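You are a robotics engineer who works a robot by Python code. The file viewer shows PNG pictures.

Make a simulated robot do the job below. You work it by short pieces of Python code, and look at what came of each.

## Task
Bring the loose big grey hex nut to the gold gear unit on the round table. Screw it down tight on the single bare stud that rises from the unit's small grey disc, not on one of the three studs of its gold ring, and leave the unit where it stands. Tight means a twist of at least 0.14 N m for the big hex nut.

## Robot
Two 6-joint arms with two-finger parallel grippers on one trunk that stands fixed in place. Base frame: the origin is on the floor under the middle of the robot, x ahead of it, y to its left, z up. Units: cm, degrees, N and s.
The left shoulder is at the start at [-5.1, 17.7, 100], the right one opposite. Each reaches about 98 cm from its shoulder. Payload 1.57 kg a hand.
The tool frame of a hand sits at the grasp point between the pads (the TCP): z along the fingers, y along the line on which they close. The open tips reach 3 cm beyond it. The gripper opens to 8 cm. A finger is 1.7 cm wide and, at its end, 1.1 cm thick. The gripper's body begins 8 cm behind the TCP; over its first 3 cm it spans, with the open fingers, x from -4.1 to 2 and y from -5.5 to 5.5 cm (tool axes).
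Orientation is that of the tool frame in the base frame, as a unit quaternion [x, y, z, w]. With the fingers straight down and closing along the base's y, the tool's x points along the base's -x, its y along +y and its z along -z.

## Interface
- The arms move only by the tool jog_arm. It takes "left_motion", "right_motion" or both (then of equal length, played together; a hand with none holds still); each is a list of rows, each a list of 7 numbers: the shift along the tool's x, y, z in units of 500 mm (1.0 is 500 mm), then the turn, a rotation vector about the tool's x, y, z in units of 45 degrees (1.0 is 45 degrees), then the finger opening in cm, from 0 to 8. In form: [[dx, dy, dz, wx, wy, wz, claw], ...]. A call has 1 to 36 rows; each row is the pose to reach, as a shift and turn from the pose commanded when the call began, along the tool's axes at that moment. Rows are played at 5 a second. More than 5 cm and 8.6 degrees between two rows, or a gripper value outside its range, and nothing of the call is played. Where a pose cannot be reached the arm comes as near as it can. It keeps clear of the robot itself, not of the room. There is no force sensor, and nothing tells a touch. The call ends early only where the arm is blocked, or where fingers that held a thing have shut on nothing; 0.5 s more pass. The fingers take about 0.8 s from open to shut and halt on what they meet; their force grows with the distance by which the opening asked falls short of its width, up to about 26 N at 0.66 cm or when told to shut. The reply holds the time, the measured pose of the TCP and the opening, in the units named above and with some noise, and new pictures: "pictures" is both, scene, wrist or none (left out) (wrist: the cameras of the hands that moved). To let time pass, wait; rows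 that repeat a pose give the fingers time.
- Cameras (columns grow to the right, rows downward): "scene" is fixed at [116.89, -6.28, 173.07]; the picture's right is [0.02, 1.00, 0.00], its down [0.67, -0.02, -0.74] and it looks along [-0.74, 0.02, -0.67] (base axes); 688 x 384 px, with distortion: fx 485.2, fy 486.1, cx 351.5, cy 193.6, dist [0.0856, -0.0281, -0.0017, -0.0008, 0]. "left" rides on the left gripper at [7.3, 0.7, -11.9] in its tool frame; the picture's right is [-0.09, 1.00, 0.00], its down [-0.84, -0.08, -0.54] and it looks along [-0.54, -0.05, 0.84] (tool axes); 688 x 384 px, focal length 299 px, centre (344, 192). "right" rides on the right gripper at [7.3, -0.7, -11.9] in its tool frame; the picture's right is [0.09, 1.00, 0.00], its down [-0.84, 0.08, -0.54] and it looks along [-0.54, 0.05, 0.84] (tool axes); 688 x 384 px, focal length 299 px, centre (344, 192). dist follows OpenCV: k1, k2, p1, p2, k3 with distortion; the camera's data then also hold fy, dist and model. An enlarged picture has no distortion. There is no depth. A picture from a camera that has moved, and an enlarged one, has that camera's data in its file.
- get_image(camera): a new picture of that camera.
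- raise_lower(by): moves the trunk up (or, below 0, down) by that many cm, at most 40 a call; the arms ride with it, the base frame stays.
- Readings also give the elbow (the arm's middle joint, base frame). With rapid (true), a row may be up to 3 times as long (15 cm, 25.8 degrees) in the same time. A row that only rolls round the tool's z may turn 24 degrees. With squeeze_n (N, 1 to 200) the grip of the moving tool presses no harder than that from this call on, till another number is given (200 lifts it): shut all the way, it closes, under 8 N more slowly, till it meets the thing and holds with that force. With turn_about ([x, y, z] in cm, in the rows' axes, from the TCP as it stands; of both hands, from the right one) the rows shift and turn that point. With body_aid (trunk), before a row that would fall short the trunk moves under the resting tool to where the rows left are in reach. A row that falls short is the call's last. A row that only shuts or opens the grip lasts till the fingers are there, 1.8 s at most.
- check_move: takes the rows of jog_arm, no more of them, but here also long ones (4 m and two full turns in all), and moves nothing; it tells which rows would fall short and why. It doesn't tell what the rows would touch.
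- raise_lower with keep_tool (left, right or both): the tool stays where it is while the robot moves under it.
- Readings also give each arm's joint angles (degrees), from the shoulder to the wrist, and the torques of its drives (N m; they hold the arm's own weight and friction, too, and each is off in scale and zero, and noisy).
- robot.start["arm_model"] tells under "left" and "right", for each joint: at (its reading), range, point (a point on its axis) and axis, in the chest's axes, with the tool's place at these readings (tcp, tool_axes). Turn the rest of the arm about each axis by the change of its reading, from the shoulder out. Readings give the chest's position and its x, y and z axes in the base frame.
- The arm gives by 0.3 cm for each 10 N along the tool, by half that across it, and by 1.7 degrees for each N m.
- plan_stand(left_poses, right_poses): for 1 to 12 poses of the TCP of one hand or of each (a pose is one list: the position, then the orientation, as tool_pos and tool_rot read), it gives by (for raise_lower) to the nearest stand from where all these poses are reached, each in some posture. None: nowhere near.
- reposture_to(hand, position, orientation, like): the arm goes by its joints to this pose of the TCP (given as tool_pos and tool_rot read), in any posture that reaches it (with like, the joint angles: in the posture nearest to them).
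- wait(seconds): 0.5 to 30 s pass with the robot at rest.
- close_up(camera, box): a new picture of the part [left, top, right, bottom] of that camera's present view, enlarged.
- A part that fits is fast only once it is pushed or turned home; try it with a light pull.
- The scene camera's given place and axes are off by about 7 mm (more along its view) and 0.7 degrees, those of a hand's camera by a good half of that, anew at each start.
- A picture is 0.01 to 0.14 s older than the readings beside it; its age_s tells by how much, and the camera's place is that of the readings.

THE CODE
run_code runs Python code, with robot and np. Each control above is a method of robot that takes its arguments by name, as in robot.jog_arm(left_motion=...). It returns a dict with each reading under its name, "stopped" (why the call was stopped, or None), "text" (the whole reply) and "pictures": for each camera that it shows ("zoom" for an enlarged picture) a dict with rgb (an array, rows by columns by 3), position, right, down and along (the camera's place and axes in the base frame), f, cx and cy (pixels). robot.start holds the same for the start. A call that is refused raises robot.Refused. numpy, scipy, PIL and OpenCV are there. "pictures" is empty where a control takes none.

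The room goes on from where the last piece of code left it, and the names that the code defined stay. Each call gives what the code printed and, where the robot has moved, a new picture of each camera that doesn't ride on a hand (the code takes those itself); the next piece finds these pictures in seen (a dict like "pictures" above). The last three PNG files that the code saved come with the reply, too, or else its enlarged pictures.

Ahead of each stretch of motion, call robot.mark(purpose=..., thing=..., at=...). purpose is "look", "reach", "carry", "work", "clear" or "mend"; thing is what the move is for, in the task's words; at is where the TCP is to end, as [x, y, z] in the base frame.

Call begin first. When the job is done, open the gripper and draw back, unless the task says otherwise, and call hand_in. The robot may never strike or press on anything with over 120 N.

Request:
begin()

```text
The code runs in /workdir/runs/start0.
clock: 0.0
left_tool_pos: [41.87, 23.57, 130.3]
left_tool_rot: [0.0, 1.0, 0.0, -0.001]
left_finger_gap: 8.03
left_joint angles: [8.4, 19.8, 0.0, 35.3, 1.2, 82.3, -8.5]
left_joint torques: [-1.19, -13.74, -1.09, -9.57, 0.02, 0.18, 0.04]
left_elbow: [10.93, 19.3, 130.13]
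right_tool_pos: [39.7, -11.9, 129.4]
right_tool_rot: [0.0, 1.0, 0.0, 0.0]
right_finger_gap: 8.02
right_joint angles: [-8.7, 10.6, 0.0, 42.6, -1.2, 82.3, 8.8]
right_joint torques: [-0.43, -13.16, -0.3, -7.13, -0.01, 0.13, -0.07]
right_elbow: [5.82, -16.8, 132.78]
trunk travel left (down, up): [-28.1, 4.6]
chest position: [-8.09, 0.0, 100.44]
chest axes: [[0.9907, 0.0, -0.1357], [0.0, 1.0, 0.0], [0.1357, 0.0, 0.9907]]
at 0 s; pictures: scene
```

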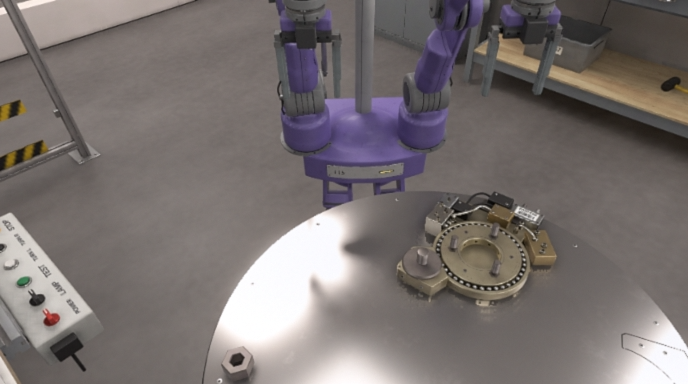

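```python
from PIL import Image
import json
print({k:(v if k not in('pictures',) else None) for k,v in robot.start.items()})
def save(p,name): Image.fromarray(p['rgb']).save(name)
def info(p): print({k:v for k,v in p.items() if k!='rgb'}, p['rgb'].shape)
info(robot.start['pictures']['scene'])
z1=robot.close_up(camera='scene',box=[380,180,570,320])['pictures']['zoom']; info(z1); save(z1,'z1.png')
z2=robot.close_up(camera='scene',box=[190,320,305,384])['pictures']['zoom']; info(z2); save(z2,'z2.png')
z3=robot.close_up(camera='scene',box=[370,235,485,299])['pictures']['zoom']; info(z3); save(z3,'z3.png')
```

```text
{'stopped': None, 'text': 'clock: 0.0\nleft_tool_pos: [41.87, 23.57, 130.3]\nleft_tool_rot: [0.0, 1.0, 0.0, -0.001]\nleft_finger_gap: 8.03\nleft_joint angles: [8.4, 19.8, 0.0, 35.3, 1.2, 82.3, -8.5]\nleft_joint torques: [-1.19, -13.74, -1.09, -9.57, 0.02, 0.18, 0.04]\nleft_elbow: [10.93, 19.3, 130.13]\nright_tool_pos: [39.7, -11.9, 129.4]\nright_tool_rot: [0.0, 1.0, 0.0, 0.0]\nright_finger_gap: 8.02\nright_joint angles: [-8.7, 10.6, 0.0, 42.6, -1.2, 82.3, 8.8]\nright_joint torques: [-0.43, -13.16, -0.3, -7.13, -0.01, 0.13, -0.07]\nright_elbow: [5.82, -16.8, 132.78]\ntrunk travel left (down, up): [-28.1, 4.6]\nchest position: [-8.09, 0.0, 100.44]\nchest axes: [[0.9907, 0.0, -0.1357], [0.0, 1.0, 0.0], [0.1357, 0.0, 0.9907]]', 'clock': 0.0, 'left_tool_pos': [41.87, 23.57, 130.3], 'left_tool_rot': [0.0, 1.0, 0.0, -0.001], 'left_finger_gap': 8.03, 'left_joint angles': [8.4, 19.8, 0.0, 35.3, 1.2, 82.3, -8.5], 'left_joint torques': [-1.19, -13.74, -1.09, -9.57, 0.02, 0.18, 0.04], 'left_elbow': [10.93, 19.3, 130.13], 'right_tool_pos': [39.7, -11.9, 129.4], 'right_tool_rot': [0.0, 1.0, 0.0, 0.0], 'right_finger_gap': 8.02, 'right_joint angles': [-8.7, 10.6, 0.0, 42.6, -1.2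, 82.3, 8.8], 'right_joint torques': [-0.43, -13.16, -0.3, -7.13, -0.01, 0.13, -0.07], 'right_elbow': [5.82, -16.8, 132.78], 'trunk travel left (down, up)': [-28.1, 4.6], 'chest position': [-8.09, 0.0, 100.44], 'chest axes': [[0.9907, 0.0, -0.1357], [0.0, 1.0, 0.0], [0.1357, 0.0, 0.9907]], 'pictures': None, 'arm_model': {'left': {'at': [8.44, 19.8, 0.0, 35.28, 1.15, 82.28, -8.51], 'range': [[-129.0, 129.0], [-52.0, 84.0], [0.0, 0.0], [28.0, 167.0], [-164.0, 164.0], [-115.0, 115.0], [-172.0, 172.0]], 'point': [[3.0, 17.66, -16.19], [3.0, 17.66, 0.0], [6.45, 18.17, 9.69], [14.5, 19.36, 32.29], [32.6, 22.05, 58.15], [42.49, 23.51, 58.15], [43.37, 23.51, 51.71]], 'axis': [[0.0, 0.0, 1.0], [0.0, 0.0, 0.0], [0.0, 0.0, 0.0], [0.0, 0.0, 0.0], [-0.9892, -0.1467, 0.0], [-0.1467, 0.989, -0.0201], [-0.1358, 0.0, 0.9907]], 'slides': [False, False, False, False, False, False, False], 'tcp': [45.48, 23.51, 36.36], 'tool_axes': [[-0.9907, 0.0, -0.1358], [0.0, 1.0, 0.0], [0.1358, 0.0, -0.9907]]}, 'right': {'at': [-8.75, 10.61, 0.0, 42.61, -1.19, 82.26, 8.83], 'range': [[-129.0, 129.0], [-52.0, 84.0], [0.0, 0.0], [28.0, 167.0], [-164.0, 164.0], [-115.0, 115.0], [-172.0, 172.0]], 'point': [[3.0, -17.66, -16.19], [3.0, -17.66, 0.0], [4.87, -17.37, 10.12], [9.24, -16.7, 33.73], [30.44, -13.43, 57.05], [40.33, -11.91, 57.05], [41.21, -11.91, 50.61]], 'axis': [[0.0, 0.0, -1.0], [0.0, 0.0, 0.0], [0.0, 0.0, 0.0], [0.0, 0.0, 0.0], [0.9884, 0.1521, 0.0], [-0.1521, 0.9881, -0.0208], [0.1362, 0.0001, -0.9907]], 'slides': [False, False, False, False, False, False, False], 'tcp': [43.32, -11.91, 35.25], 'tool_axes': [[-0.9907, 0.0, -0.1362], [0.0, 1.0, 0.0001], [0.1362, 0.0001, -0.9907]]}}}
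{'position': array([116.89,  -6.28, 173.07]), 'right': array([0.0233, 0.9997, 0.    ]), 'down': array([ 0.672 , -0.0156, -0.7404]), 'along': array([-0.7402,  0.0172, -0.6722]), 'f': 485.2, 'cx': 351.5, 'cy': 193.6, 'fy': 486.1, 'dist': array([ 0.0856, -0.0281, -0.0017, -0.0008,  0.    ]), 'model': 'radial', 'age_s': 0.129} (384, 688, 3)
{'position': array([116.89,  -6.28, 173.07]), 'right': array([0.0233, 0.9997, 0.    ]), 'down': array([ 0.672 , -0.0156, -0.7404]), 'along': array([-0.7402,  0.0172, -0.6722]), 'f': 1332.6, 'cx': 9.2, 'cy': 37.2, 'age_s': 0.129} (382, 688, 3)
{'position': array([116.89,  -6.28, 173.07]), 'right': array([0.0233, 0.9997, 0.    ]), 'down': array([ 0.672 , -0.0156, -0.7404]), 'along': array([-0.7402,  0.0172, -0.6722]), 'f': 2925.0, 'cx': 962.5, 'cy': -751.1, 'age_s': 0.129} (382, 688, 3)
{'position': array([116.89,  -6.28, 173.07]), 'right': array([0.0233, 0.9997, 0.    ]), 'down': array([ 0.672 , -0.0156, -0.7404]), 'along': array([-0.7402,  0.0172, -0.6722]), 'f': 2910.4, 'cx': -109.4, 'cy': -247.0, 'age_s': 0.129} (382, 688, 3)
at 0 s; pictures: z1.png, z2.png, z3.png
```

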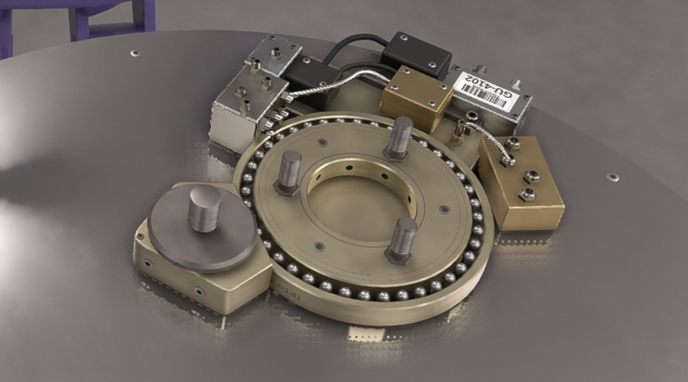

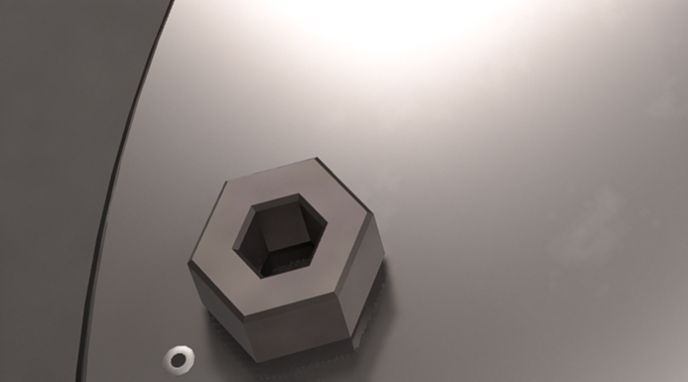

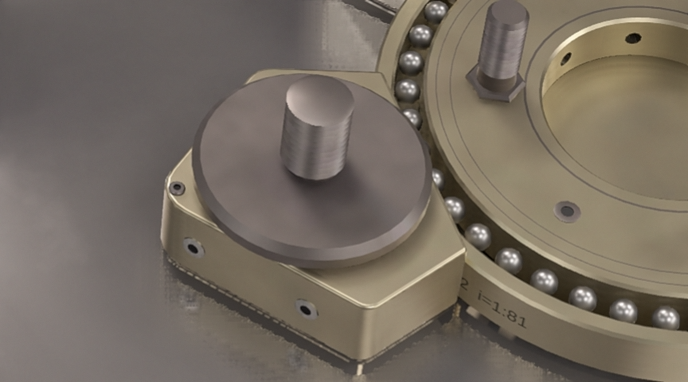

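```python
L0=robot.get_image(camera='left')['pictures']['left']; info(L0); save(L0,'L0.png')
R0=robot.get_image(camera='right')['pictures']['right']; info(R0); save(R0,'R0.png')
```

```text
{'position': array([ 34.4 ,  24.1 , 142.04]), 'right': array([9.300e-02, 9.957e-01, 7.000e-04]), 'down': array([ 0.8371, -0.0786,  0.5414]), 'along': array([ 0.5391, -0.0498, -0.8408]), 'f': 298.7, 'cx': 344.0, 'cy': 192.0, 'age_s': 0.113} (384, 688, 3)
{'position': array([ 32.38, -12.64, 141.25]), 'right': array([-9.220e-02,  9.958e-01, -1.000e-04]), 'down': array([0.836 , 0.0775, 0.5433]), 'along': array([ 0.541 ,  0.05  , -0.8395]), 'f': 298.7, 'cx': 344.0, 'cy': 192.0, 'age_s': 0.123} (384, 688, 3)
at 0 s; pictures: L0.png, R0.png
```

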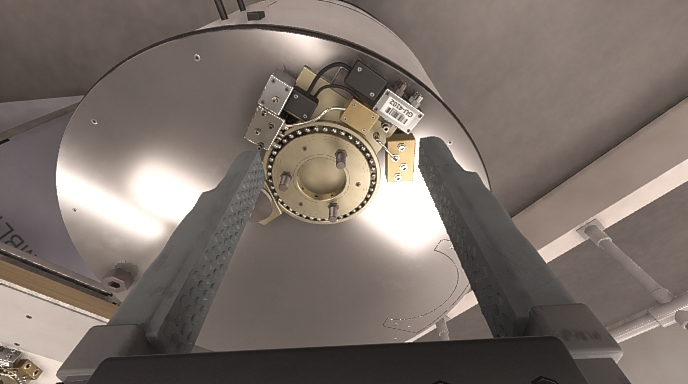

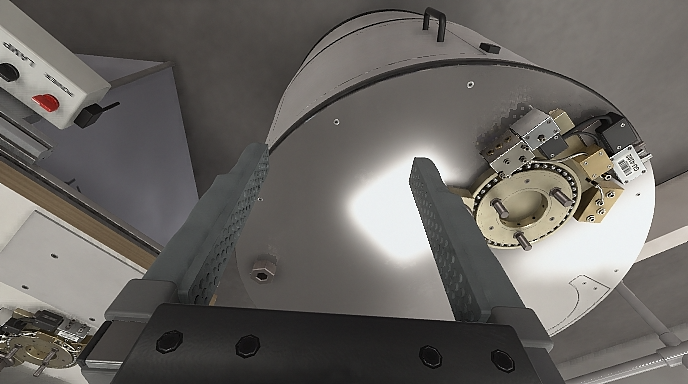

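```python
zl=robot.close_up(camera='left',box=[80,250,166,298])['pictures']['zoom']; info(zl); save(zl,'z1.png')
zr=robot.close_up(camera='right',box=[220,245,306,293])['pictures']['zoom']; info(zr); save(zr,'z2.png')
zr2=robot.close_up(camera='right',box=[430,140,630,252])['pictures']['zoom']; info(zr2); save(zr2,'z3.png')
```

```text
{'position': array([ 34.4 ,  24.1 , 142.04]), 'right': array([9.300e-02, 9.957e-01, 7.000e-04]), 'down': array([ 0.8371, -0.0786,  0.5414]), 'along': array([ 0.5391, -0.0498, -0.8408]), 'f': 2389.5, 'cx': 2112.0, 'cy': -464.0, 'age_s': 0.113} (384, 688, 3)
{'position': array([ 32.38, -12.64, 141.25]), 'right': array([-9.220e-02,  9.958e-01, -1.000e-04]), 'down': array([0.836 , 0.0775, 0.5433]), 'along': array([ 0.541 ,  0.05  , -0.8395]), 'f': 2389.5, 'cx': 992.0, 'cy': -424.0, 'age_s': 0.123} (384, 688, 3)
{'position': array([ 32.38, -12.64, 141.25]), 'right': array([-9.220e-02,  9.958e-01, -1.000e-04]), 'down': array([0.836 , 0.0775, 0.5433]), 'along': array([ 0.541 ,  0.05  , -0.8395]), 'f': 1024.1, 'cx': -293.7, 'cy': 178.3, 'age_s': 0.123} (384, 688, 3)
at 0 s; pictures: z1.png, z2.png, z3.png
```

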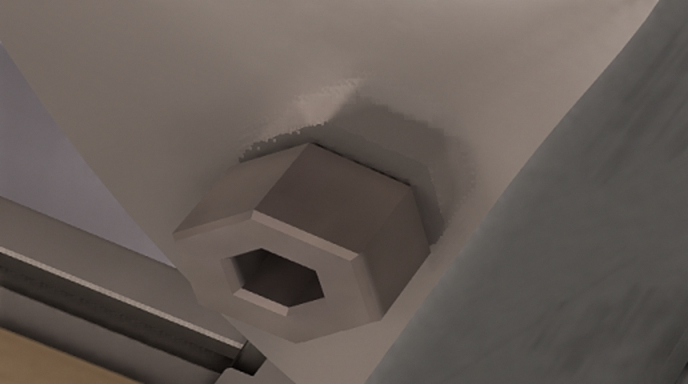

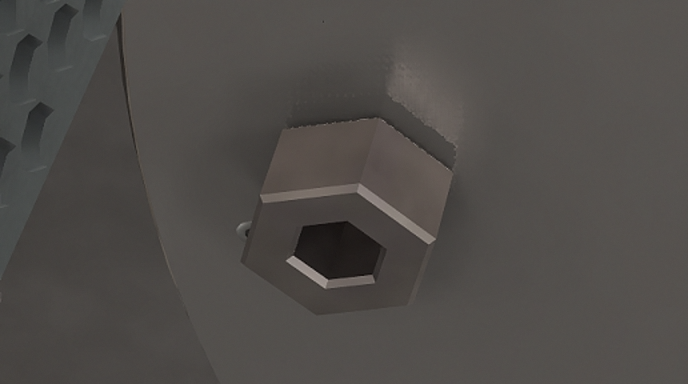

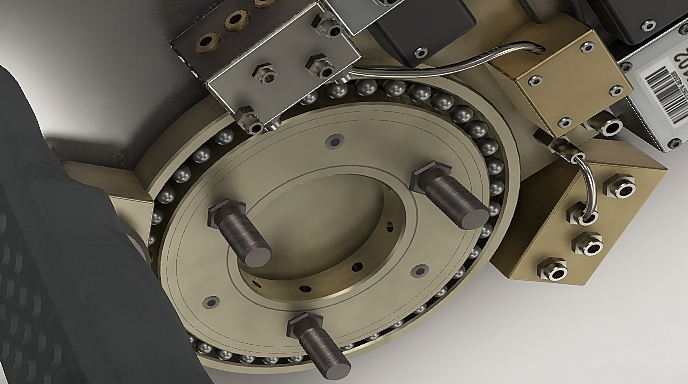

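```python
zl2=robot.close_up(camera='left',box=[220,120,420,232])['pictures']['zoom']; info(zl2); save(zl2,'z4.png')
```

```text
{'position': array([ 34.4 ,  24.1 , 142.04]), 'right': array([9.300e-02, 9.957e-01, 7.000e-04]), 'down': array([ 0.8371, -0.0786,  0.5414]), 'along': array([ 0.5391, -0.0498, -0.8408]), 'f': 1024.1, 'cx': 426.3, 'cy': 246.9, 'age_s': 0.113} (384, 688, 3)
at 0 s; pictures: z4.png
```

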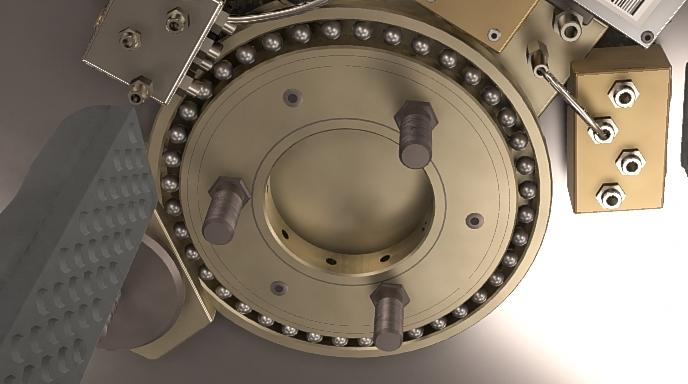

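```python
from scipy.spatial.transform import Rotation as Rot
np.set_printoptions(precision=3,suppress=True)
def ray(p,u,v):
    d=p['along']+p['right']*(u-p['cx'])/p['f']+p['down']*(v-p['cy'])/p.get('fy',p['f'])
    return np.array(p['position'],float), d/np.linalg.norm(d)
def tri(obs):
    A=np.zeros((3,3));b=np.zeros(3);rs=[ray(*o) for o in obs]
    for o,d in rs:
        M=np.eye(3)-np.outer(d,d);A+=M;b+=M@o
    x=np.linalg.solve(A,b)
    return x,[round(float(np.linalg.norm(np.cross(x-o,d))),2) for o,d in rs]
def onz(p,u,v,z):
    o,d=ray(p,u,v); return o+d*(z-o[2])/d[2]
def proj(p,X):
    d=np.array(X)-p['position']; w=d@p['along']
    return np.stack([p['cx']+p['f']*(d@p['right'])/w, p['cy']+p.get('fy',p['f'])*(d@p['down'])/w],-1)
pts={'nut':[(z2,280,234),(zl,275,281),(zr,336,253)],
'A':[(z1,291,156),(zl2,217,232),(zr2,257,257)],
'B':[(z1,403,123),(zl2,414,156),(zr2,474,218)],
'C':[(z1,407,224),(zl2,388,338),(zr2,337,371)],
's1':[(z1,322,142),(zl2,292,97),(zr2,334,141)],
's2':[(z1,444,210),(zl2,475,221),(zr2,420,271)],
's3':[(z1,319,246),(zl2,279,288),(zr2,210,302)]}
for k,o in pts.items(): print(k,tri(o),tri(o[1:]))
```

```text
nut (array([ 76.884, -23.784, 103.039]), [0.78, 0.75, 0.18]) (array([ 75.82 , -23.548, 103.992]), [0.14, 0.14])
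A (array([ 56.192,  13.598, 106.46 ]), [0.6, 0.45, 0.61]) (array([ 56.396,  13.317, 106.065]), [0.4, 0.4])
B (array([ 53.436,  21.941, 106.432]), [0.59, 0.41, 0.66]) (array([ 53.747,  21.824, 105.813]), [0.4, 0.4])
C (array([ 62.341,  19.943, 106.402]), [0.66, 0.42, 0.64]) (array([ 62.726,  19.751, 105.826]), [0.36, 0.36])
s1 (array([ 51.999,  17.027, 103.201]), [0.64, 0.49, 0.73]) (array([ 52.239,  16.792, 102.639]), [0.48, 0.48])
s2 (array([ 58.599,  24.109, 103.205]), [0.62, 0.39, 0.68]) (array([ 59.027,  24.049, 102.472]), [0.38, 0.38])
s3 (array([ 61.363,  14.898, 103.216]), [0.7, 0.4, 0.64]) (array([ 61.676,  14.605, 102.693]), [0.34, 0.34])
at 0 s; pictures: none, as the robot has not moved
```

```python
top=[(228,180),(316,157),(372,213),(336,293),(245,317),(189,263)]
P=np.array([onz(z2,u,v,103) for u,v in top]); c=P.mean(0); print(c)
for p in P: print(np.linalg.norm(p-c), np.degrees(np.arctan2(*(p-c)[[1,0]])))
inn=[(253,205),(301,193),(328,224),(310,265),(261,278),(232,248)]
Pi=np.array([onz(z2,u,v,103) for u,v in inn]); ci=Pi.mean(0); print(ci)
for p in Pi: print(np.linalg.norm(p-ci), np.degrees(np.arctan2(*(p-ci)[[1,0]])))
for z in (101,100.5,100,99.5,99): print(z,[ (onz(z2,u,v,z)-P[i])[:2] for (u,v),i in zip([(384,256),(352,336),(257,362)],[2,3,4])])
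print('stud')
for z in (105,106,107,108): print(z,onz(z3,320,98,z),np.linalg.norm(onz(z3,286,98,z)-onz(z3,354,98,z)))
for z in (102,103,104,105): print(z,onz(z3,314,157,z),np.linalg.norm(onz(z3,192,165,z)-onz(z3,432,165,z)))
sc=robot.start['pictures']['scene']
Image.fromarray(sc['rgb']).resize((1376,768),Image.LANCZOS).save('s.png')
zz=robot.close_up(camera='scene',box=[395,240,455,274])['pictures']['zoom']; info(zz); save(zz,'z3.png')
```

```text
[ 77.468 -23.067 103.   ]
2.327032185618606 -135.08230617761618
2.342780213694103 165.5718950480377
2.354577497399214 104.9108299121094
2.2981347165183306 45.40825791724807
2.2897272689132047 -14.864527400982475
2.369647811113631 -72.91764089757508
[ 77.44  -23.079 103.   ]
1.2294445924893111 -135.69278655348327
1.246653920233397 163.74957639291026
1.2154872156980285 103.82146259112338
1.2213714507047242 45.71873077911495
1.229845228125713 -15.698631473359415
1.2562188730766553 -74.75533968580338
101 [array([0.116, 0.062]), array([0.129, 0.145]), array([0.183, 0.009])]
100.5 [array([-0.161, -0.038]), array([-0.133,  0.041]), array([-0.074, -0.111])]
100 [array([-0.438, -0.138]), array([-0.394, -0.063]), array([-0.331, -0.232])]
99.5 [array([-0.714, -0.239]), array([-0.655, -0.167]), array([-0.587, -0.352])]
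99 [array([-0.991, -0.339]), array([-0.917, -0.271]), array([-0.844, -0.473])]
stud
105 [ 58.034   8.306 105.   ] 2.092688963329947
106 [ 58.898   8.092 106.   ] 2.0619457730356934
107 [ 59.763   7.878 107.   ] 2.0312025827414364
108 [ 60.627   7.663 108.   ] 2.0004593924471794
102 [ 57.875   8.436 102.   ] 7.542316901110255
103 [ 58.705   8.229 103.   ] 7.43619171606579
104 [ 59.535   8.022 104.   ] 7.330066531021324
105 [ 60.366   7.815 105.   ] 7.223941345976856
{'position': array([116.89,  -6.28, 173.07]), 'right': array([0.023, 1.   , 0.   ]), 'down': array([ 0.672, -0.016, -0.74 ]), 'along': array([-0.74 ,  0.017, -0.672]), 'f': 5471.5, 'cx': -482.2, 'cy': -520.8, 'age_s': 0.129} (382, 688, 3)
at 0 s; pictures: s.png, z3.png
```

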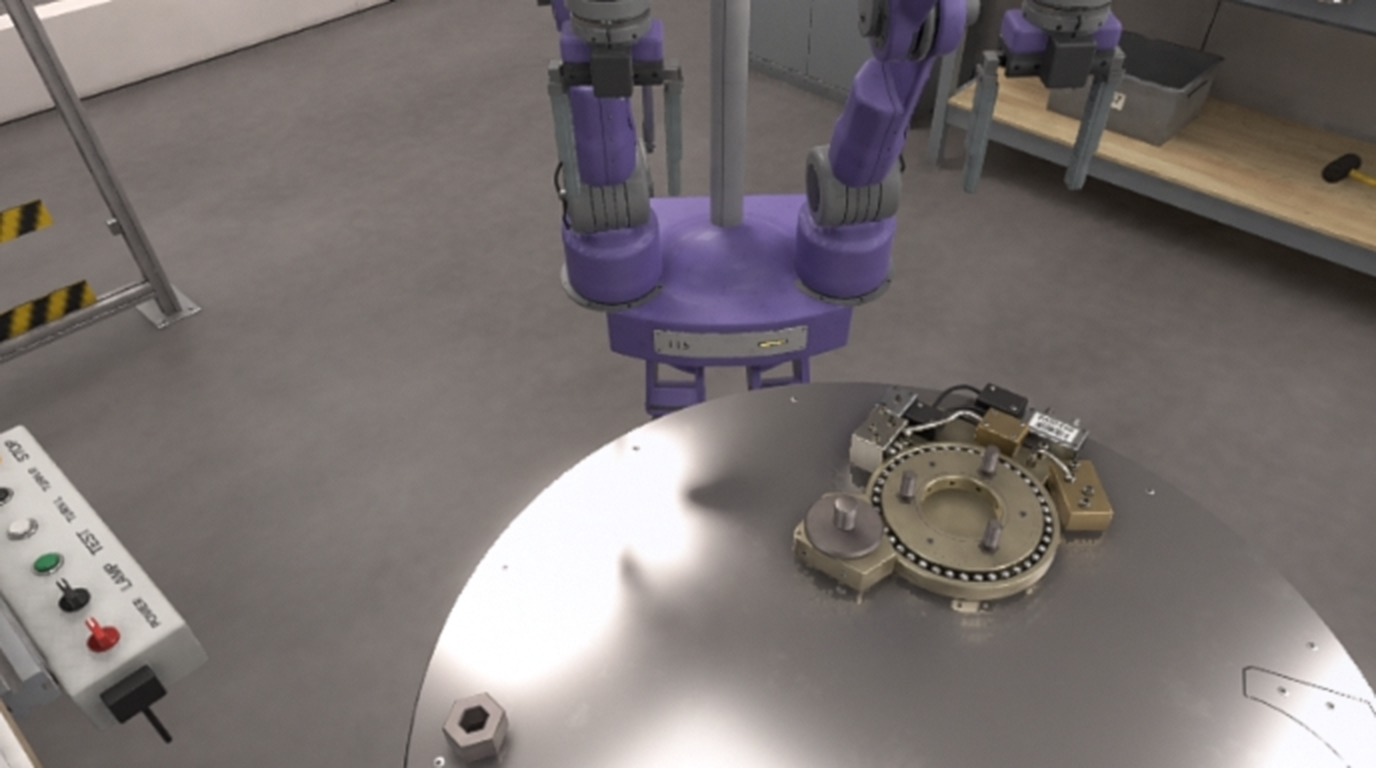

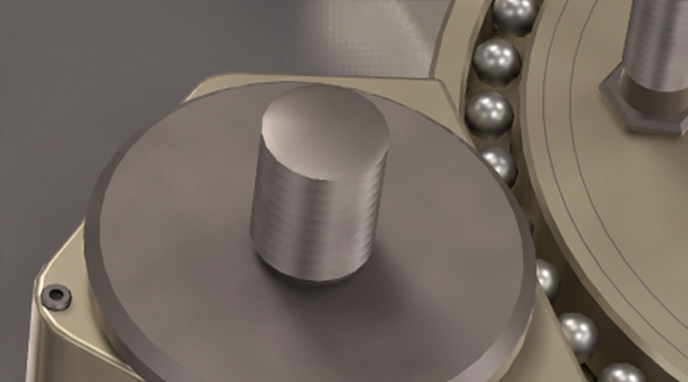

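```python
Rdown=Rot.from_quat([0,1,0,0])
def Rz(a): return Rot.from_euler('z',a,degrees=True)
def Ry(a): return Rot.from_euler('y',a,degrees=True)
def pose(p,R): return [float(x) for x in p]+[float(x) for x in R.as_quat()]
def row(p0,R0,p,R,g):
    d=R0.inv().apply(np.array(p)-p0)/50; w=np.degrees((R0.inv()*R).as_rotvec())/45
    return [float(x) for x in d]+[float(x) for x in w]+[float(g)]
p0=np.array(robot.start['right_tool_pos']);R0_=Rot.from_quat(robot.start['right_tool_rot'])
for tilt in (0,10,20,30,40,50):
    R=Rz(-15)*Ry(-tilt)*Rdown
    r=robot.plan_stand(right_poses=[pose([77,-23.6,104],R)]); print(tilt,R.apply([0,0,1]),r['text'])
    r=robot.check_move(right_motion=[row(p0,R0_,[77,-23.6,104],R,6)]); print('   ',r['text'])
for yaw in (0,90,150,-150):
    R=Rz(yaw)*Rdown
    r=robot.plan_stand(right_poses=[pose([59.2,7.7,107],R),pose([59.2,7.7,113],R)]); print(yaw,r['text'])
    r=robot.check_move(right_motion=[row(p0,R0_,[59.2,7.7,110],R,6)]); print('   ',r['text'])
```

```text
0 [ 0.  0. -1.] by: None
    right hand would fall short: row 1 (row 1: the arm is stretched; short by 26.2 cm and 9.0 degrees; no clear posture reaches the last pose from here; with body_aid the robot looks for a place from which the rows are in reach)
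10 [ 0.168 -0.045 -0.985] by: None
    right hand would fall short: row 1 (row 1: the arm is stretched; short by 20.6 cm and 8.0 degrees; no clear posture reaches the last pose from here; with body_aid the robot looks for a place from which the rows are in reach)
20 [ 0.33  -0.089 -0.94 ] by: None
    right hand would fall short: row 1 (row 1: the arm is stretched; short by 11.8 cm and 6.0 degrees; no clear posture reaches the last pose from here; it does with the tool turned by [14.0, -26.0, 7.0] degrees about the base axes; with body_aid the robot looks for a place from which the rows are in reach)
30 [ 0.483 -0.129 -0.866] by: None
    right hand would fall short: row 1 (row 1: the arm is stretched; short by 0.7 cm and 1.0 degrees; no clear posture reaches the last pose from here; it does with the tool turned by [-4.0, -14.0, 0.0] degrees about the base axes; with body_aid the robot looks for a place from which the rows are in reach)
40 [ 0.621 -0.166 -0.766] by: 0.0
    every row is in reach
50 [ 0.74  -0.198 -0.643] by: 0.0
    every row is in reach
0 by: None
    right hand would fall short: row 1 (row 1: the arm is stretched; short by 5.6 cm and 0.0 degrees; no clear posture reaches the last pose from here; it does with the tool turned by [21.0, -21.0, 0.0] degrees about the base axes; with body_aid the robot looks for a place from which the rows are in reach)
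90 by: None
    right hand would fall short: row 1 (row 1: the arm is stretched; short by 5.4 cm and 14.0 degrees; no clear posture reaches the last pose from here; it does with the tool turned by [0.0, -30.0, 0.0] degrees about the base axes; with body_aid the robot looks for a place from which the rows are in reach)
150 by: None
    right hand would fall short: row 1 (row 1: the arm is stretched; short by 5.0 cm and 23.0 degrees; no clear posture reaches the last pose from here; it does with the tool turned by [26.0, -15.0, 0.0] degrees about the base axes; with body_aid the robot looks for a place from which the rows are in reach)
-150 by: None
    right hand would fall short: row 1 (row 1: the arm is stretched; short by 5.0 cm and 23.0 degrees; no clear posture reaches the last pose from here; it does with the tool turned by [29.0, -8.0, 0.0] degrees about the base axes; with body_aid the robot looks for a place from which the rows are in reach)
at 0 s; pictures: scene
```

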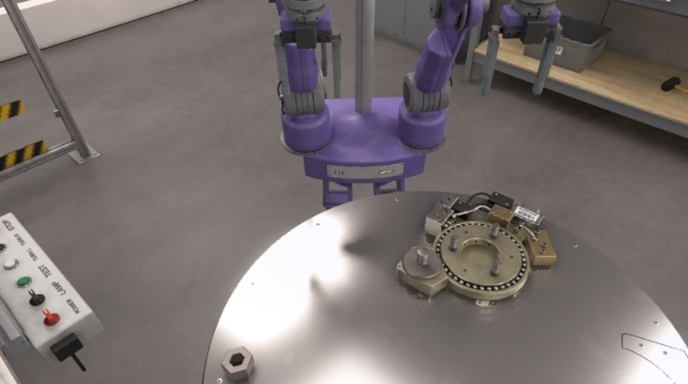

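```python
pl0=np.array(robot.start['left_tool_pos']);Rl0=Rot.from_quat(robot.start['left_tool_rot'])
for z in (106,108,110,114):
  for yaw in (0,):
    R=Rz(yaw)*Rdown
    r=robot.plan_stand(left_poses=[pose([59.2,7.7,z],R)]); print(z,yaw,r['text'])
    r=robot.check_move(left_motion=[row(pl0,Rl0,[59.2,7.7,z],R,6)]); print('   ',r['text'])
print({k:v for k,v in r.items() if k!='pictures'})
for tilt in (40,50,60,70,80):
    R=Rz(-15)*Ry(-tilt)*Rdown
    r=robot.plan_stand(left_poses=[pose([77,-23.6,103],R)]); print(tilt,R.apply([0,0,1]),r['text'])
    r=robot.check_move(left_motion=[row(pl0,Rl0,[77,-23.6,103],R,6)]); print('   ',r['text'])
```

```text
106 0 by: 0.0
    every row is in reach
108 0 by: 0.0
    every row is in reach
110 0 by: None
    every row is in reach
114 0 by: None
    left hand would fall short: row 1 (row 1: the arm is stretched; short by 2.4 cm and 0.0 degrees; no clear posture reaches the last pose from here; it does with the tool turned by [0.0, -15.0, 0.0] degrees about the base axes; with body_aid the robot looks for a place from which the rows are in reach)
{'stopped': None, 'text': 'left hand would fall short: row 1 (row 1: the arm is stretched; short by 2.4 cm and 0.0 degrees; no clear posture reaches the last pose from here; it does with the tool turned by [0.0, -15.0, 0.0] degrees about the base axes; with body_aid the robot looks for a place from which the rows are in reach)', 'left hand would fall short': 'row 1 (row 1: the arm is stretched; short by 2.4 cm and 0.0 degrees; no clear posture reaches the last pose from here; it does with the tool turned by [0.0, -15.0, 0.0] degrees about the base axes; with body_aid the robot looks for a place from which the rows are in reach)'}
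40 [ 0.621 -0.166 -0.766] by: None
    left hand would fall short: row 1 (row 1: the arm is stretched; short by 14.7 cm and 10.0 degrees; no clear posture reaches the last pose from here; with body_aid the robot looks for a place from which the rows are in reach)
50 [ 0.74  -0.198 -0.643] by: None
    left hand would fall short: row 1 (row 1: the arm would meet the other arm; short by 15.2 cm and 12.0 degrees; no clear posture reaches the last pose from here; with body_aid the robot looks for a place from which the rows are in reach)
60 [ 0.837 -0.224 -0.5  ] by: None
    left hand would fall short: row 1 (row 1: the arm would meet the other arm; short by 18.1 cm and 17.0 degrees; another posture of the arm reaches the last pose; with body_aid the robot looks for a place from which the rows are in reach)
70 [ 0.908 -0.243 -0.342] by: None
    left hand would fall short: row 1 (row 1: the arm would meet the other arm; short by 18.9 cm and 20.0 degrees; another posture of the arm reaches the last pose; with body_aid the robot looks for a place from which the rows are in reach)
80 [ 0.951 -0.255 -0.174] by: 0.0
    left hand would fall short: row 1 (row 1: the arm would meet the other arm; short by 18.9 cm and 24.0 degrees; another posture of the arm reaches the last pose; with body_aid the robot looks for a place from which the rows are in reach)
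at 0 s; pictures: scene
```

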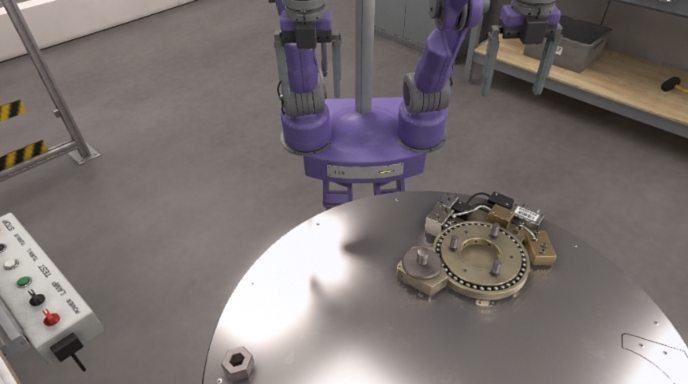

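```python
from scipy.spatial.transform import Slerp
cmd={'left':[pl0.copy(),Rdown,8.0],'right':[p0.copy(),Rdown,8.0]}
def rows_for(h,poses):
    return [row(cmd[h][0],cmd[h][1],p,R,g) for p,R,g in poses]
def chk(h,poses):
    return robot.check_move(**{h+'_motion':rows_for(h,poses)})['text']
def lean(az,t): return Rz(az)*Ry(-t)*Rdown
for t in (32,34,36,38,40):
    R=lean(-15,t);a=R.apply([0,0,1]); tip=np.array([77.5,-23.9,101.4]); g=tip-3*a
    print(t,chk('right',[(g-7*a,R,6),(g,R,6),(g+[-0.5,0,3],R,6),(g+[-3,2,8],R,6)]), robot.plan_stand(right_poses=[pose(g,R)])['text'])
t=38
for azs in ([60,70,80,90,100],[60,40,20,0,-20,-30,-40,-50,-60]):
    ps=[]
    for az in azs:
        R=lean(az,t);a=R.apply([0,0,1]); ps.append((np.array([59.2,7.7,107.6])-2.2*a,R,4))
    print(azs,chk('right',ps))
for x in (58.5,59,59.5,60,60.5):
    print(x,[ (z,chk('left',[([x,7.5,z],Rdown,6)])[:9]) for z in (106,107,108,109,110,111,112)])
```

```text
32 every row is in reach by: None
34 every row is in reach by: None
36 every row is in reach by: 0.0
38 every row is in reach by: 0.0
40 every row is in reach by: 0.0
[60, 70, 80, 90, 100] every row is in reach
[60, 40, 20, 0, -20, -30, -40, -50, -60] right hand would fall short: row 8, 9 (row 8: the arm would meet the other arm; short by 0.3 cm and 10.0 degrees; no clear posture reaches the last pose from here; it does with the tool turned by [13.0, -2.0, 7.0] degrees about the base axes; with body_aid the robot looks for a place from which the rows are in reach)
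58.5 [(106, 'every row'), (107, 'every row'), (108, 'every row'), (109, 'every row'), (110, 'every row'), (111, 'every row'), (112, 'every row')]
59 [(106, 'every row'), (107, 'every row'), (108, 'every row'), (109, 'every row'), (110, 'every row'), (111, 'every row'), (112, 'every row')]
59.5 [(106, 'every row'), (107, 'every row'), (108, 'every row'), (109, 'every row'), (110, 'every row'), (111, 'every row'), (112, 'every row')]
60 [(106, 'every row'), (107, 'every row'), (108, 'every row'), (109, 'every row'), (110, 'every row'), (111, 'every row'), (112, 'every row')]
60.5 [(106, 'every row'), (107, 'every row'), (108, 'every row'), (109, 'every row'), (110, 'every row'), (111, 'every row'), (112, 'left hand')]
at 0 s; pictures: scene
```

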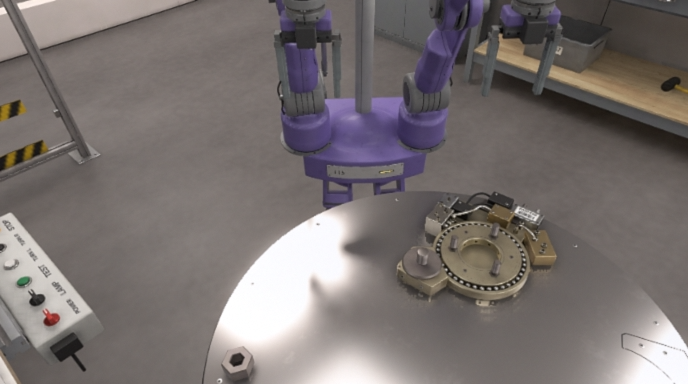

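```python
log=[]
def ease(n):
    s=np.arange(1,n+1)/n; return (1-np.cos(np.pi*s))/2
def path(h,way,n=None,vmax=3.8,wmax=7.0,start=None):
    """smooth path via waypoints [(p,R,g)], Bezier-free: pchip through the points"""
    from scipy.interpolate import PchipInterpolator
    W=[tuple(start or cmd[h])]+[(np.array(p,float),R,g) for p,R,g in way]
    d=[max(np.linalg.norm(b[0]-a[0])/vmax,np.degrees((a[1].inv()*b[1]).magnitude())/wmax,1e-3) for a,b in zip(W,W[1:])]
    T=np.r_[0,np.cumsum(d)]
    if n is None: n=max(2,int(np.ceil(T[-1]*np.pi/2)))
    s=np.clip(ease(n)*T[-1],0,T[-1])
    P=PchipInterpolator(T,np.array([w[0] for w in W]))(s)
    Rs=Slerp(T,Rot.concatenate([w[1] for w in W]))(s)
    G=np.interp(s,T,[w[2] for w in W])
    return [(P[i],Rs[i],G[i]) for i in range(n)]
def show(r,h):
    print(h,'t',r['clock'],'pos',r[h+'_tool_pos'],'cmd',cmd[h][0],'roterr',np.degrees((cmd[h][1].inv()*Rot.from_quat(r[h+'_tool_rot'])).as_rotvec()),'gap',r[h+'_finger_gap'],'\n  q',r[h+'_joint angles'],'tq',r[h+'_joint torques'],'stopped',r['stopped'],'chest',r.get('chest position'))
def play(pictures='none',quiet=False,**kw):
    args={};hs=[h for h in('left','right') if h in kw]
    ps={h:kw.pop(h) for h in hs}
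    for h in hs: args[h+'_motion']=rows_for(h,ps[h])
    if pictures!='none': args['pictures']=pictures
    r=robot.jog_arm(**args,**kw)
    for h in hs:
        cmd[h]=[np.array(ps[h][-1][0],float),ps[h][-1][1],ps[h][-1][2]]
        if not quiet or r['stopped']: show(r,h)
    if r['stopped']: print(r['text'])
    log.append(r); return r
TILT=36
Rg=lean(-15,TILT);a=Rg.apply([0,0,1])
pre=np.array([77.0,-23.7,101.5])-3*a-6.5*a
ps=path('right',[(pre-4*a+[-1,0.3,0],Rg,6.5),(pre,Rg,6.5)])
print(len(ps),chk('right',ps))
robot.mark(purpose='reach',thing='big grey hex nut',at=[float(x) for x in pre+6.5*a])
r=play(right=ps)
R1=robot.get_image(camera='right'); R1r=R1; R1=R1['pictures']['right']; info(R1); save(R1,'R1.png'); print(R1r['text'])
```

```text
17 every row is in reach
right t 3.9 pos [71.5, -22.22, 109.28] cmd [ 71.606 -22.255 109.186] roterr [ 0.086  0.141 -0.046] gap 6.5 
  q [1.1, 33.8, 0.0, 77.1, -10.9, 47.7, 18.7] tq [0.7, -21.5, -0.24, -8.99, 0.02, -0.77, -0.11] stopped None chest [-8.09, 0.0, 100.44]
{'position': array([ 58.87, -19.6 , 114.37]), 'right': array([ 0.185,  0.981, -0.057]), 'down': array([ 0.37 , -0.016,  0.929]), 'along': array([ 0.911, -0.193, -0.365]), 'f': 298.7, 'cx': 344.0, 'cy': 192.0, 'age_s': 0.126} (384, 688, 3)
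taken
at 4 s; pictures: scene, R1.png
```

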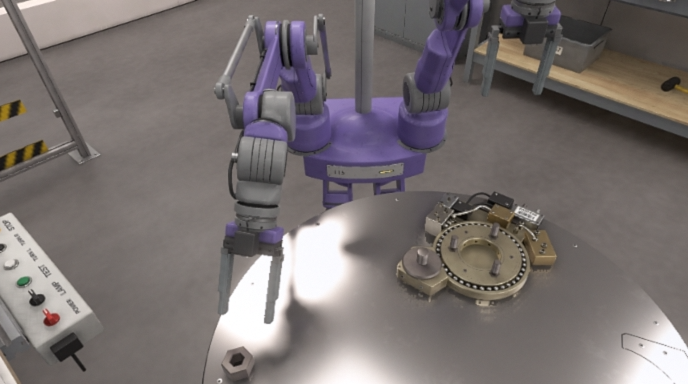

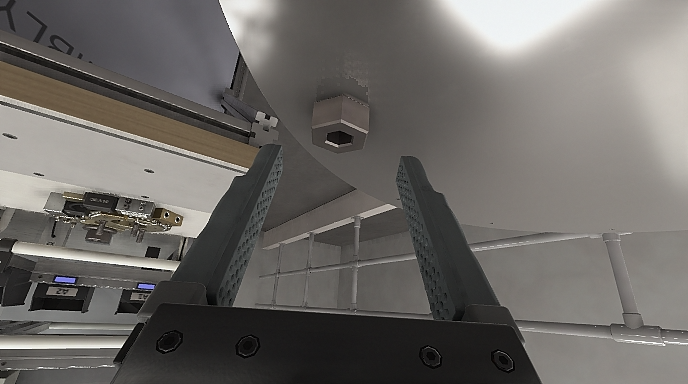

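```python
def zoom(cam,box,name=None,scale=2):
    p=robot.close_up(camera=cam,box=box)['pictures']['zoom']
    if name: Image.fromarray(p['rgb']).resize((p['rgb'].shape[1]*scale,p['rgb'].shape[0]*scale),Image.LANCZOS).save(name)
    return p
a1=zoom('right',[280,88,402,156],'a1.png'); info(a1)
a2=zoom('right',[245,110,441,219],'a2.png'); info(a2)
a3=zoom('scene',[170,285,330,384],'a3.png'); info(a3)
```

```text
{'position': array([ 58.87, -19.6 , 114.37]), 'right': array([ 0.185,  0.981, -0.057]), 'down': array([ 0.37 , -0.016,  0.929]), 'along': array([ 0.911, -0.193, -0.365]), 'f': 1684.4, 'cx': 360.9, 'cy': 586.8, 'age_s': 0.126} (384, 688, 3)
{'position': array([ 58.87, -19.6 , 114.37]), 'right': array([ 0.185,  0.981, -0.057]), 'down': array([ 0.37 , -0.016,  0.929]), 'along': array([ 0.911, -0.193, -0.365]), 'f': 1048.5, 'cx': 347.5, 'cy': 288.5, 'age_s': 0.126} (384, 688, 3)
{'position': array([116.89,  -6.28, 173.07]), 'right': array([0.023, 1.   , 0.   ]), 'down': array([ 0.672, -0.016, -0.74 ]), 'along': array([-0.74 ,  0.017, -0.672]), 'f': 1893.7, 'cx': 734.6, 'cy': -351.8, 'age_s': 0.132} (382, 688, 3)
at 4 s; pictures: a1.png, a2.png, a3.png
```

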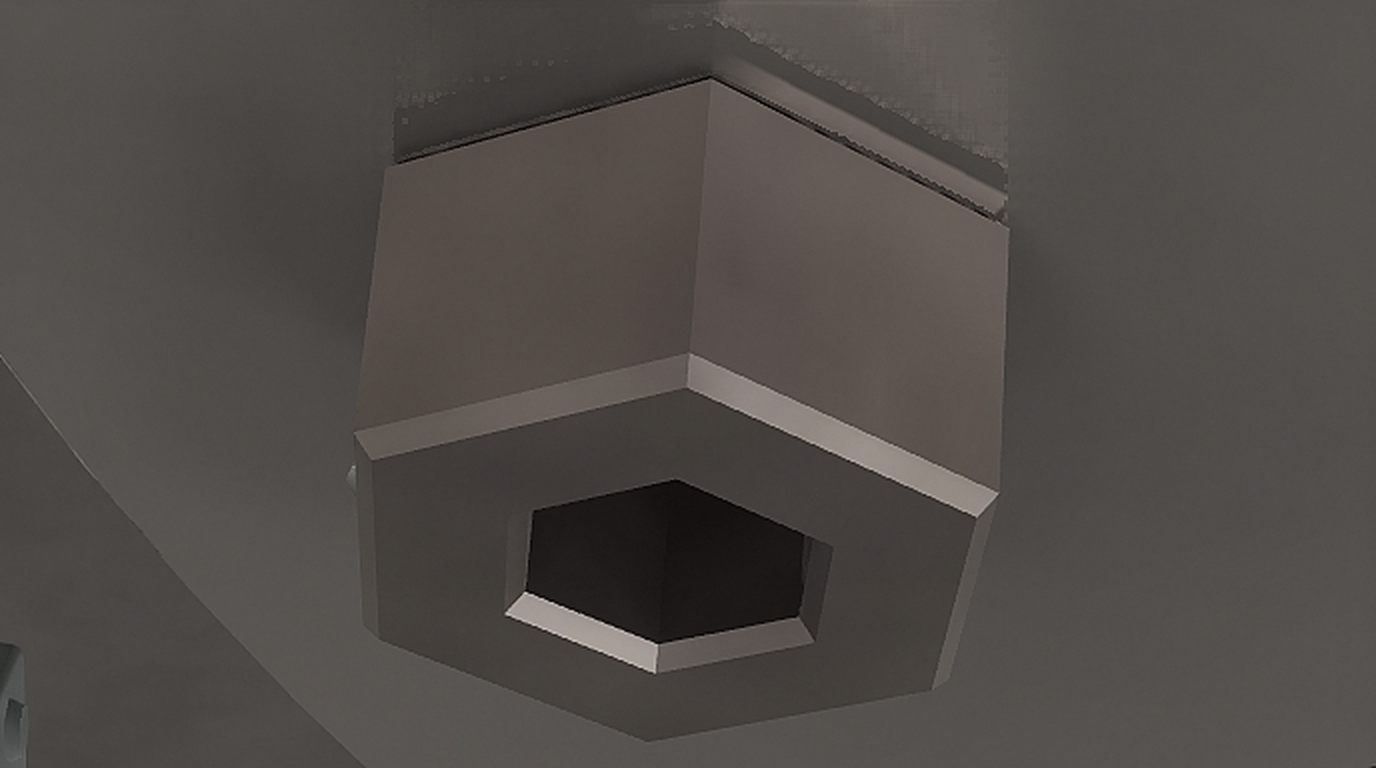

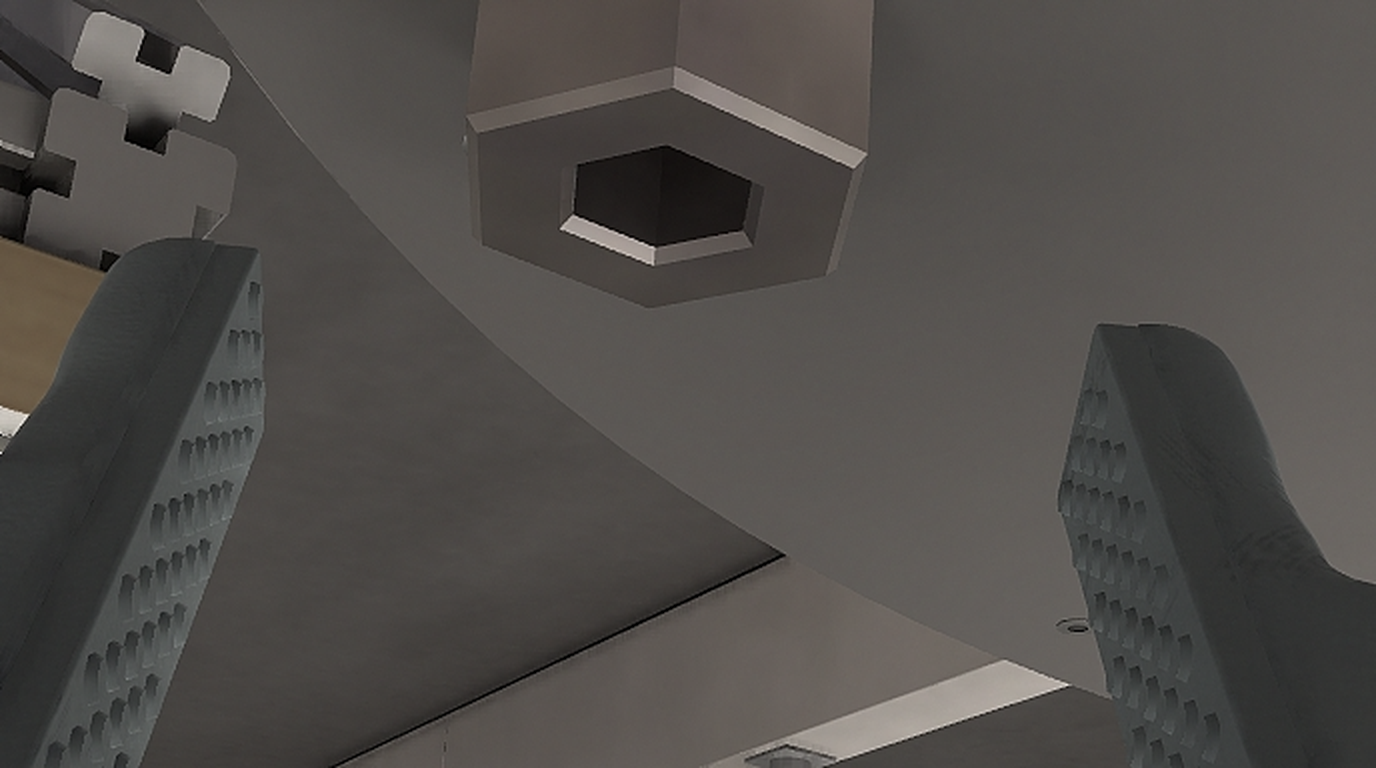

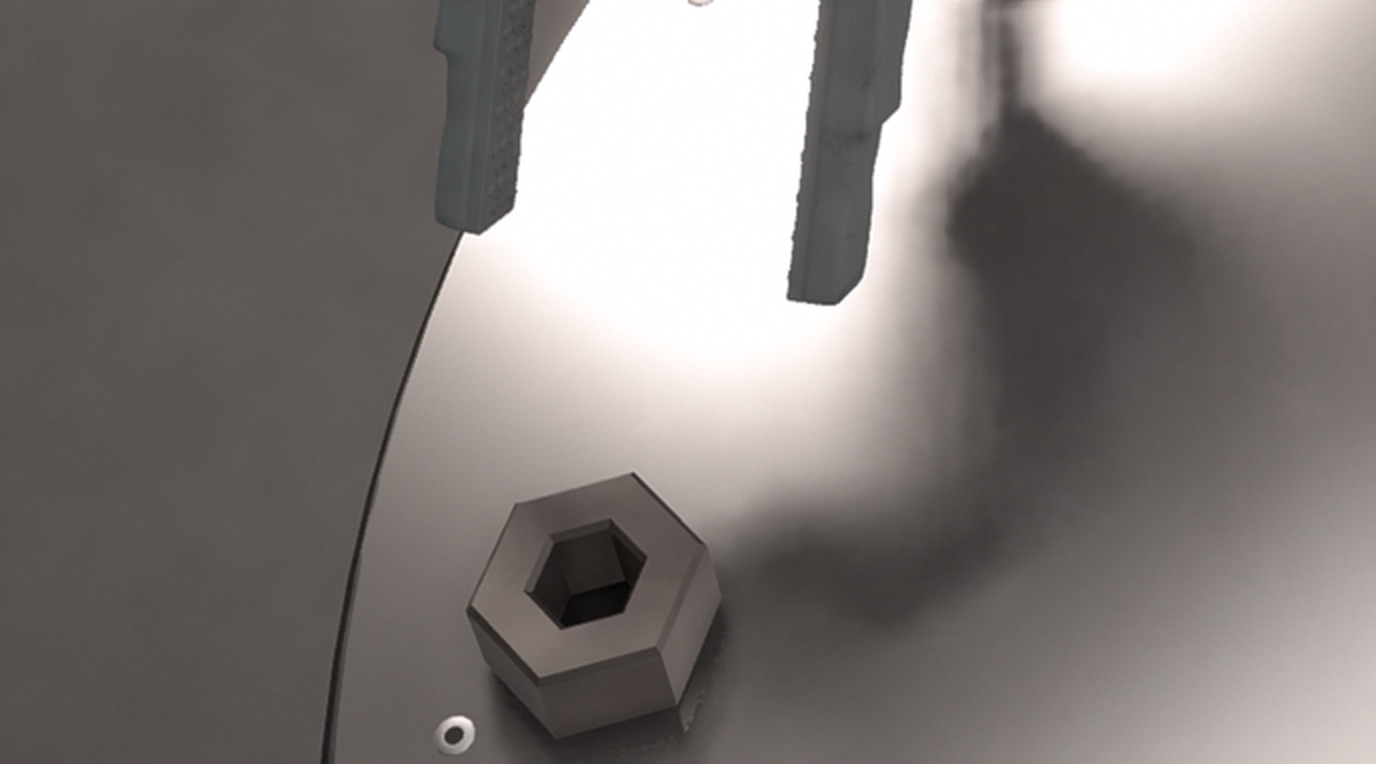

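```python
from scipy.optimize import least_squares
PAR={}  # name -> [value, prior, sigma]
def addp(n,v,s): v=np.atleast_1d(np.array(v,float)); PAR[n]=[v.copy(),v.copy(),np.ones(len(v))*np.array(s)]
addp('scene',np.zeros(6),[.45,.45,.8,.5,.5,.5]); addp('left',np.zeros(6),[.25,.25,.4,.3,.3,.3]); addp('right',np.zeros(6),[.25,.25,.4,.3,.3,.3])
addp('nut0',[76.8,-23.7,100.6,-15],[5,5,5,10]); addp('ng',[2.35,2.4,.12,.14,1.09],[.5,.5,.1,.1,.3]); addp('tip',[.85,0,3.0],[.1,.05,.1])
OBS=[]
def fix(p,cam,V=None):
    e=(V[cam] if V else PAR[cam][0]); M=np.stack([p['right'],p['down'],p['along']],1)
    M2=M@Rot.from_rotvec(np.radians(e[3:])).as_matrix(); q=dict(p)
    q['position']=p['position']+M@e[:3]; q['right'],q['down'],q['along']=M2.T; return q
def nutloc(V,kind,k,yaw=0):
    R_,H,c,cr,Ri=V['ng']; r,z={'t':(R_-cr,H),'s':(R_,H-c),'l':(R_,c),'i':(Ri+cr,H),'j':(Ri,H-c),'b':(R_-cr,0)}[kind]
    an=np.radians(yaw+60*k); return np.array([r*np.cos(an),r*np.sin(an),z])
def nutpt(name,kind,k): return lambda V: V[name][:3]+nutloc(V,kind,k,V[name][3])
def tippt(r,h,sx,sy):
    P=np.array(r[h+'_tool_pos']);R=Rot.from_quat(r[h+'_tool_rot']).as_matrix();g=r[h+'_finger_gap']
    return lambda V: P+R@np.array([sx*V['tip'][0],sy*(g/2+V['tip'][1]),V['tip'][2]])
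def obs(p,cam,fn,uv,sc=1,sig=1.0): OBS.append((p,cam,fn,np.array(uv,float)/sc,sig))
def nutobs(p,cam,name,d,sc,sig=1.0):
    for key,uv in d.items(): obs(p,cam,nutpt(name,key[0],int(key[1])),uv,sc,sig)
def solve(verbose=True,names=None):
    ks=list(PAR); ix=np.cumsum([0]+[len(PAR[k][0]) for k in ks])
    def un(x): return {k:x[ix[i]:ix[i+1]] for i,k in enumerate(ks)}
    def res(x):
        V=un(x); cache={}; out=[]
        for p,cam,fn,uv,sig in OBS:
            if id(p) not in cache: cache[id(p)]=fix(p,cam,V)
            X=fn(V) if fn.__code__.co_argcount==1 else fn(V,cache[id(p)],uv)
            out.append((proj(cache[id(p)],X)-uv)/sig)
        return np.concatenate(out+[(V[k]-PAR[k][1])/PAR[k][2] for k in ks])
    s=least_squares(res,np.concatenate([PAR[k][0] for k in ks]),loss='soft_l1',f_scale=2.5)
    sd=un(np.sqrt(np.diag(np.linalg.inv(s.jac.T@s.jac)))); V=un(s.x)
    for k in ks:
        PAR[k][0]=V[k].copy()
        if verbose and (names is None or k in names): print(k,V[k],'+-',sd[k])
    e=np.linalg.norm(s.fun[:2*len(OBS)].reshape(-1,2),axis=1); print('rms',np.sqrt((e**2).mean()),'worst',[(int(i),round(float(e[i]),1)) for i in np.argsort(-e)[:6]])
    return V
nutobs(a1,'right','nut0',dict(t3=(687,387),t2=(977,518),t1=(931,689),t0=(648,742),t5=(380,640),t4=(372,461),s3=(689,352),s2=(999,492),s1=(949,681),s4=(354,432),s5=(364,627),l3=(711,78),l2=(1009,228),l4=(385,168),i3=(676,479),i2=(834,547),i1=(815,642),i0=(656,674),i5=(505,613),i4=(510,516),j0=(658,644),j1=(799,616),j5=(526,591)),2,1.2)
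nutobs(a3,'scene','nut0',dict(s3=(634,473),s2=(707,546),s0=(539,687),s5=(467,612),s4=(515,504),t1=(657,647),t0=(540,678),l2=(722,598),l1=(676,707),l0=(555,738),i3=(612,519),i2=(648,558),i1=(625,613),i0=(562,629),i5=(526,590),i4=(550,535)),2,1.2)
nutobs(zr,'right','nut0',dict(s3=(359,183),s2=(436,239),s4=(261,194),l3=(378,118),l2=(453,171),l4=(283,129),i0=(327,289),i1=(375,283),i5=(286,261)),1,5)
nutobs(zl,'left','nut0',dict(s3=(254,210),s4=(173,233),s2=(359,254),l3=(310,142),l2=(409,185),l1=(431,251)),1,5)
for sx,sy,uv in [(1,-1,(259,249)),(-1,-1,(264,432)),(1,1,(1098,323)),(-1,1,(1058,500))]: obs(a2,'right',tippt(r,'right',sx,sy),uv,2,3)
for sx,sy,uv in [(-1,-1,(480,234)),(1,-1,(514,208)),(-1,1,(788,299))]: obs(a3,'scene',tippt(r,'right',sx,sy),uv,2,2)
for k,o in pts.items():
    if k=='nut': continue
    addp(k,tri(o)[0],10)
    for (p,u,v),cam in zip(o,['scene','left','right']): obs(p,cam,(lambda k:(lambda V:V[k]))(k),(u,v),1,1.5)
V=solve()
```

```text
scene [-0.399  0.215 -0.52  -0.32  -0.055  0.611] +- [0.369 0.362 0.254 0.251 0.231 0.197]
left [-0.067  0.323  1.091 -0.135  0.493 -0.154] +- [0.19  0.185 0.279 0.223 0.203 0.151]
right [ 0.293  0.016 -0.401  0.312 -0.192 -0.096] +- [0.036 0.072 0.124 0.107 0.087 0.106]
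nut0 [ 77.791 -24.043  99.927 -15.043] +- [0.074 0.031 0.095 0.139]
ng [2.426 2.386 0.148 0.153 1.096] +- [0.015 0.023 0.009 0.009 0.011]
tip [0.811 0.038 3.034] +- [0.025 0.028 0.091]
A [ 56.668  13.762 105.854] +- [0.116 0.111 0.164]
B [ 53.858  22.104 105.864] +- [0.124 0.148 0.189]
C [ 62.822  20.113 105.775] +- [0.138 0.132 0.17 ]
s1 [ 52.463  17.171 102.537] +- [0.117 0.13  0.19 ]
s2 [ 59.073  24.291 102.541] +- [0.138 0.157 0.197]
s3 [ 61.898  15.042 102.519] +- [0.129 0.117 0.171]
rms 0.43785359508059224 worst [(32, 0.9), (31, 0.8), (37, 0.8), (8, 0.7), (69, 0.7), (1, 0.7)]
at 4 s; pictures: none, as the robot has not moved
```

```python
fw=Rz(-15).apply([1,0,0])
tipc=np.array([77.77,-24.04,100.95])+0.5*fw
grasp=tipc-3*a
ps=path('right',[(grasp,Rg,5.6)],n=6)
t=chk('right',ps); print(grasp,t, chk('right',[(grasp+[-0.3,0.2,2],Rg,5.6),(grasp+[-3,5,7],Rg,5.6)]))
if t.startswith('every'):
    robot.mark(purpose='reach',thing='big grey hex nut',at=[float(x) for x in grasp])
    r=play(right=ps)
    b1=zoom('right',[260,115,420,205],'a1.png')
    b3=zoom('scene',[180,320,295,384],'a3.png')
```

```text
[ 76.55  -23.713 103.377] every row is in reach every row is in reach
right t 5.6 pos [76.5, -23.81, 103.4] cmd [ 76.55  -23.713 103.377] roterr [ 0.058 -0.075 -0.036] gap 5.48 
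  q [2.4, 45.7, 0.0, 78.3, -9.8, 47.3, 17.2] tq [0.66, -23.84, -0.39, -8.47, -0.05, -0.68, -0.08] stopped None chest [-8.08, 0.0, 100.44]
at 6 s; pictures: scene, a1.png, a3.png
```

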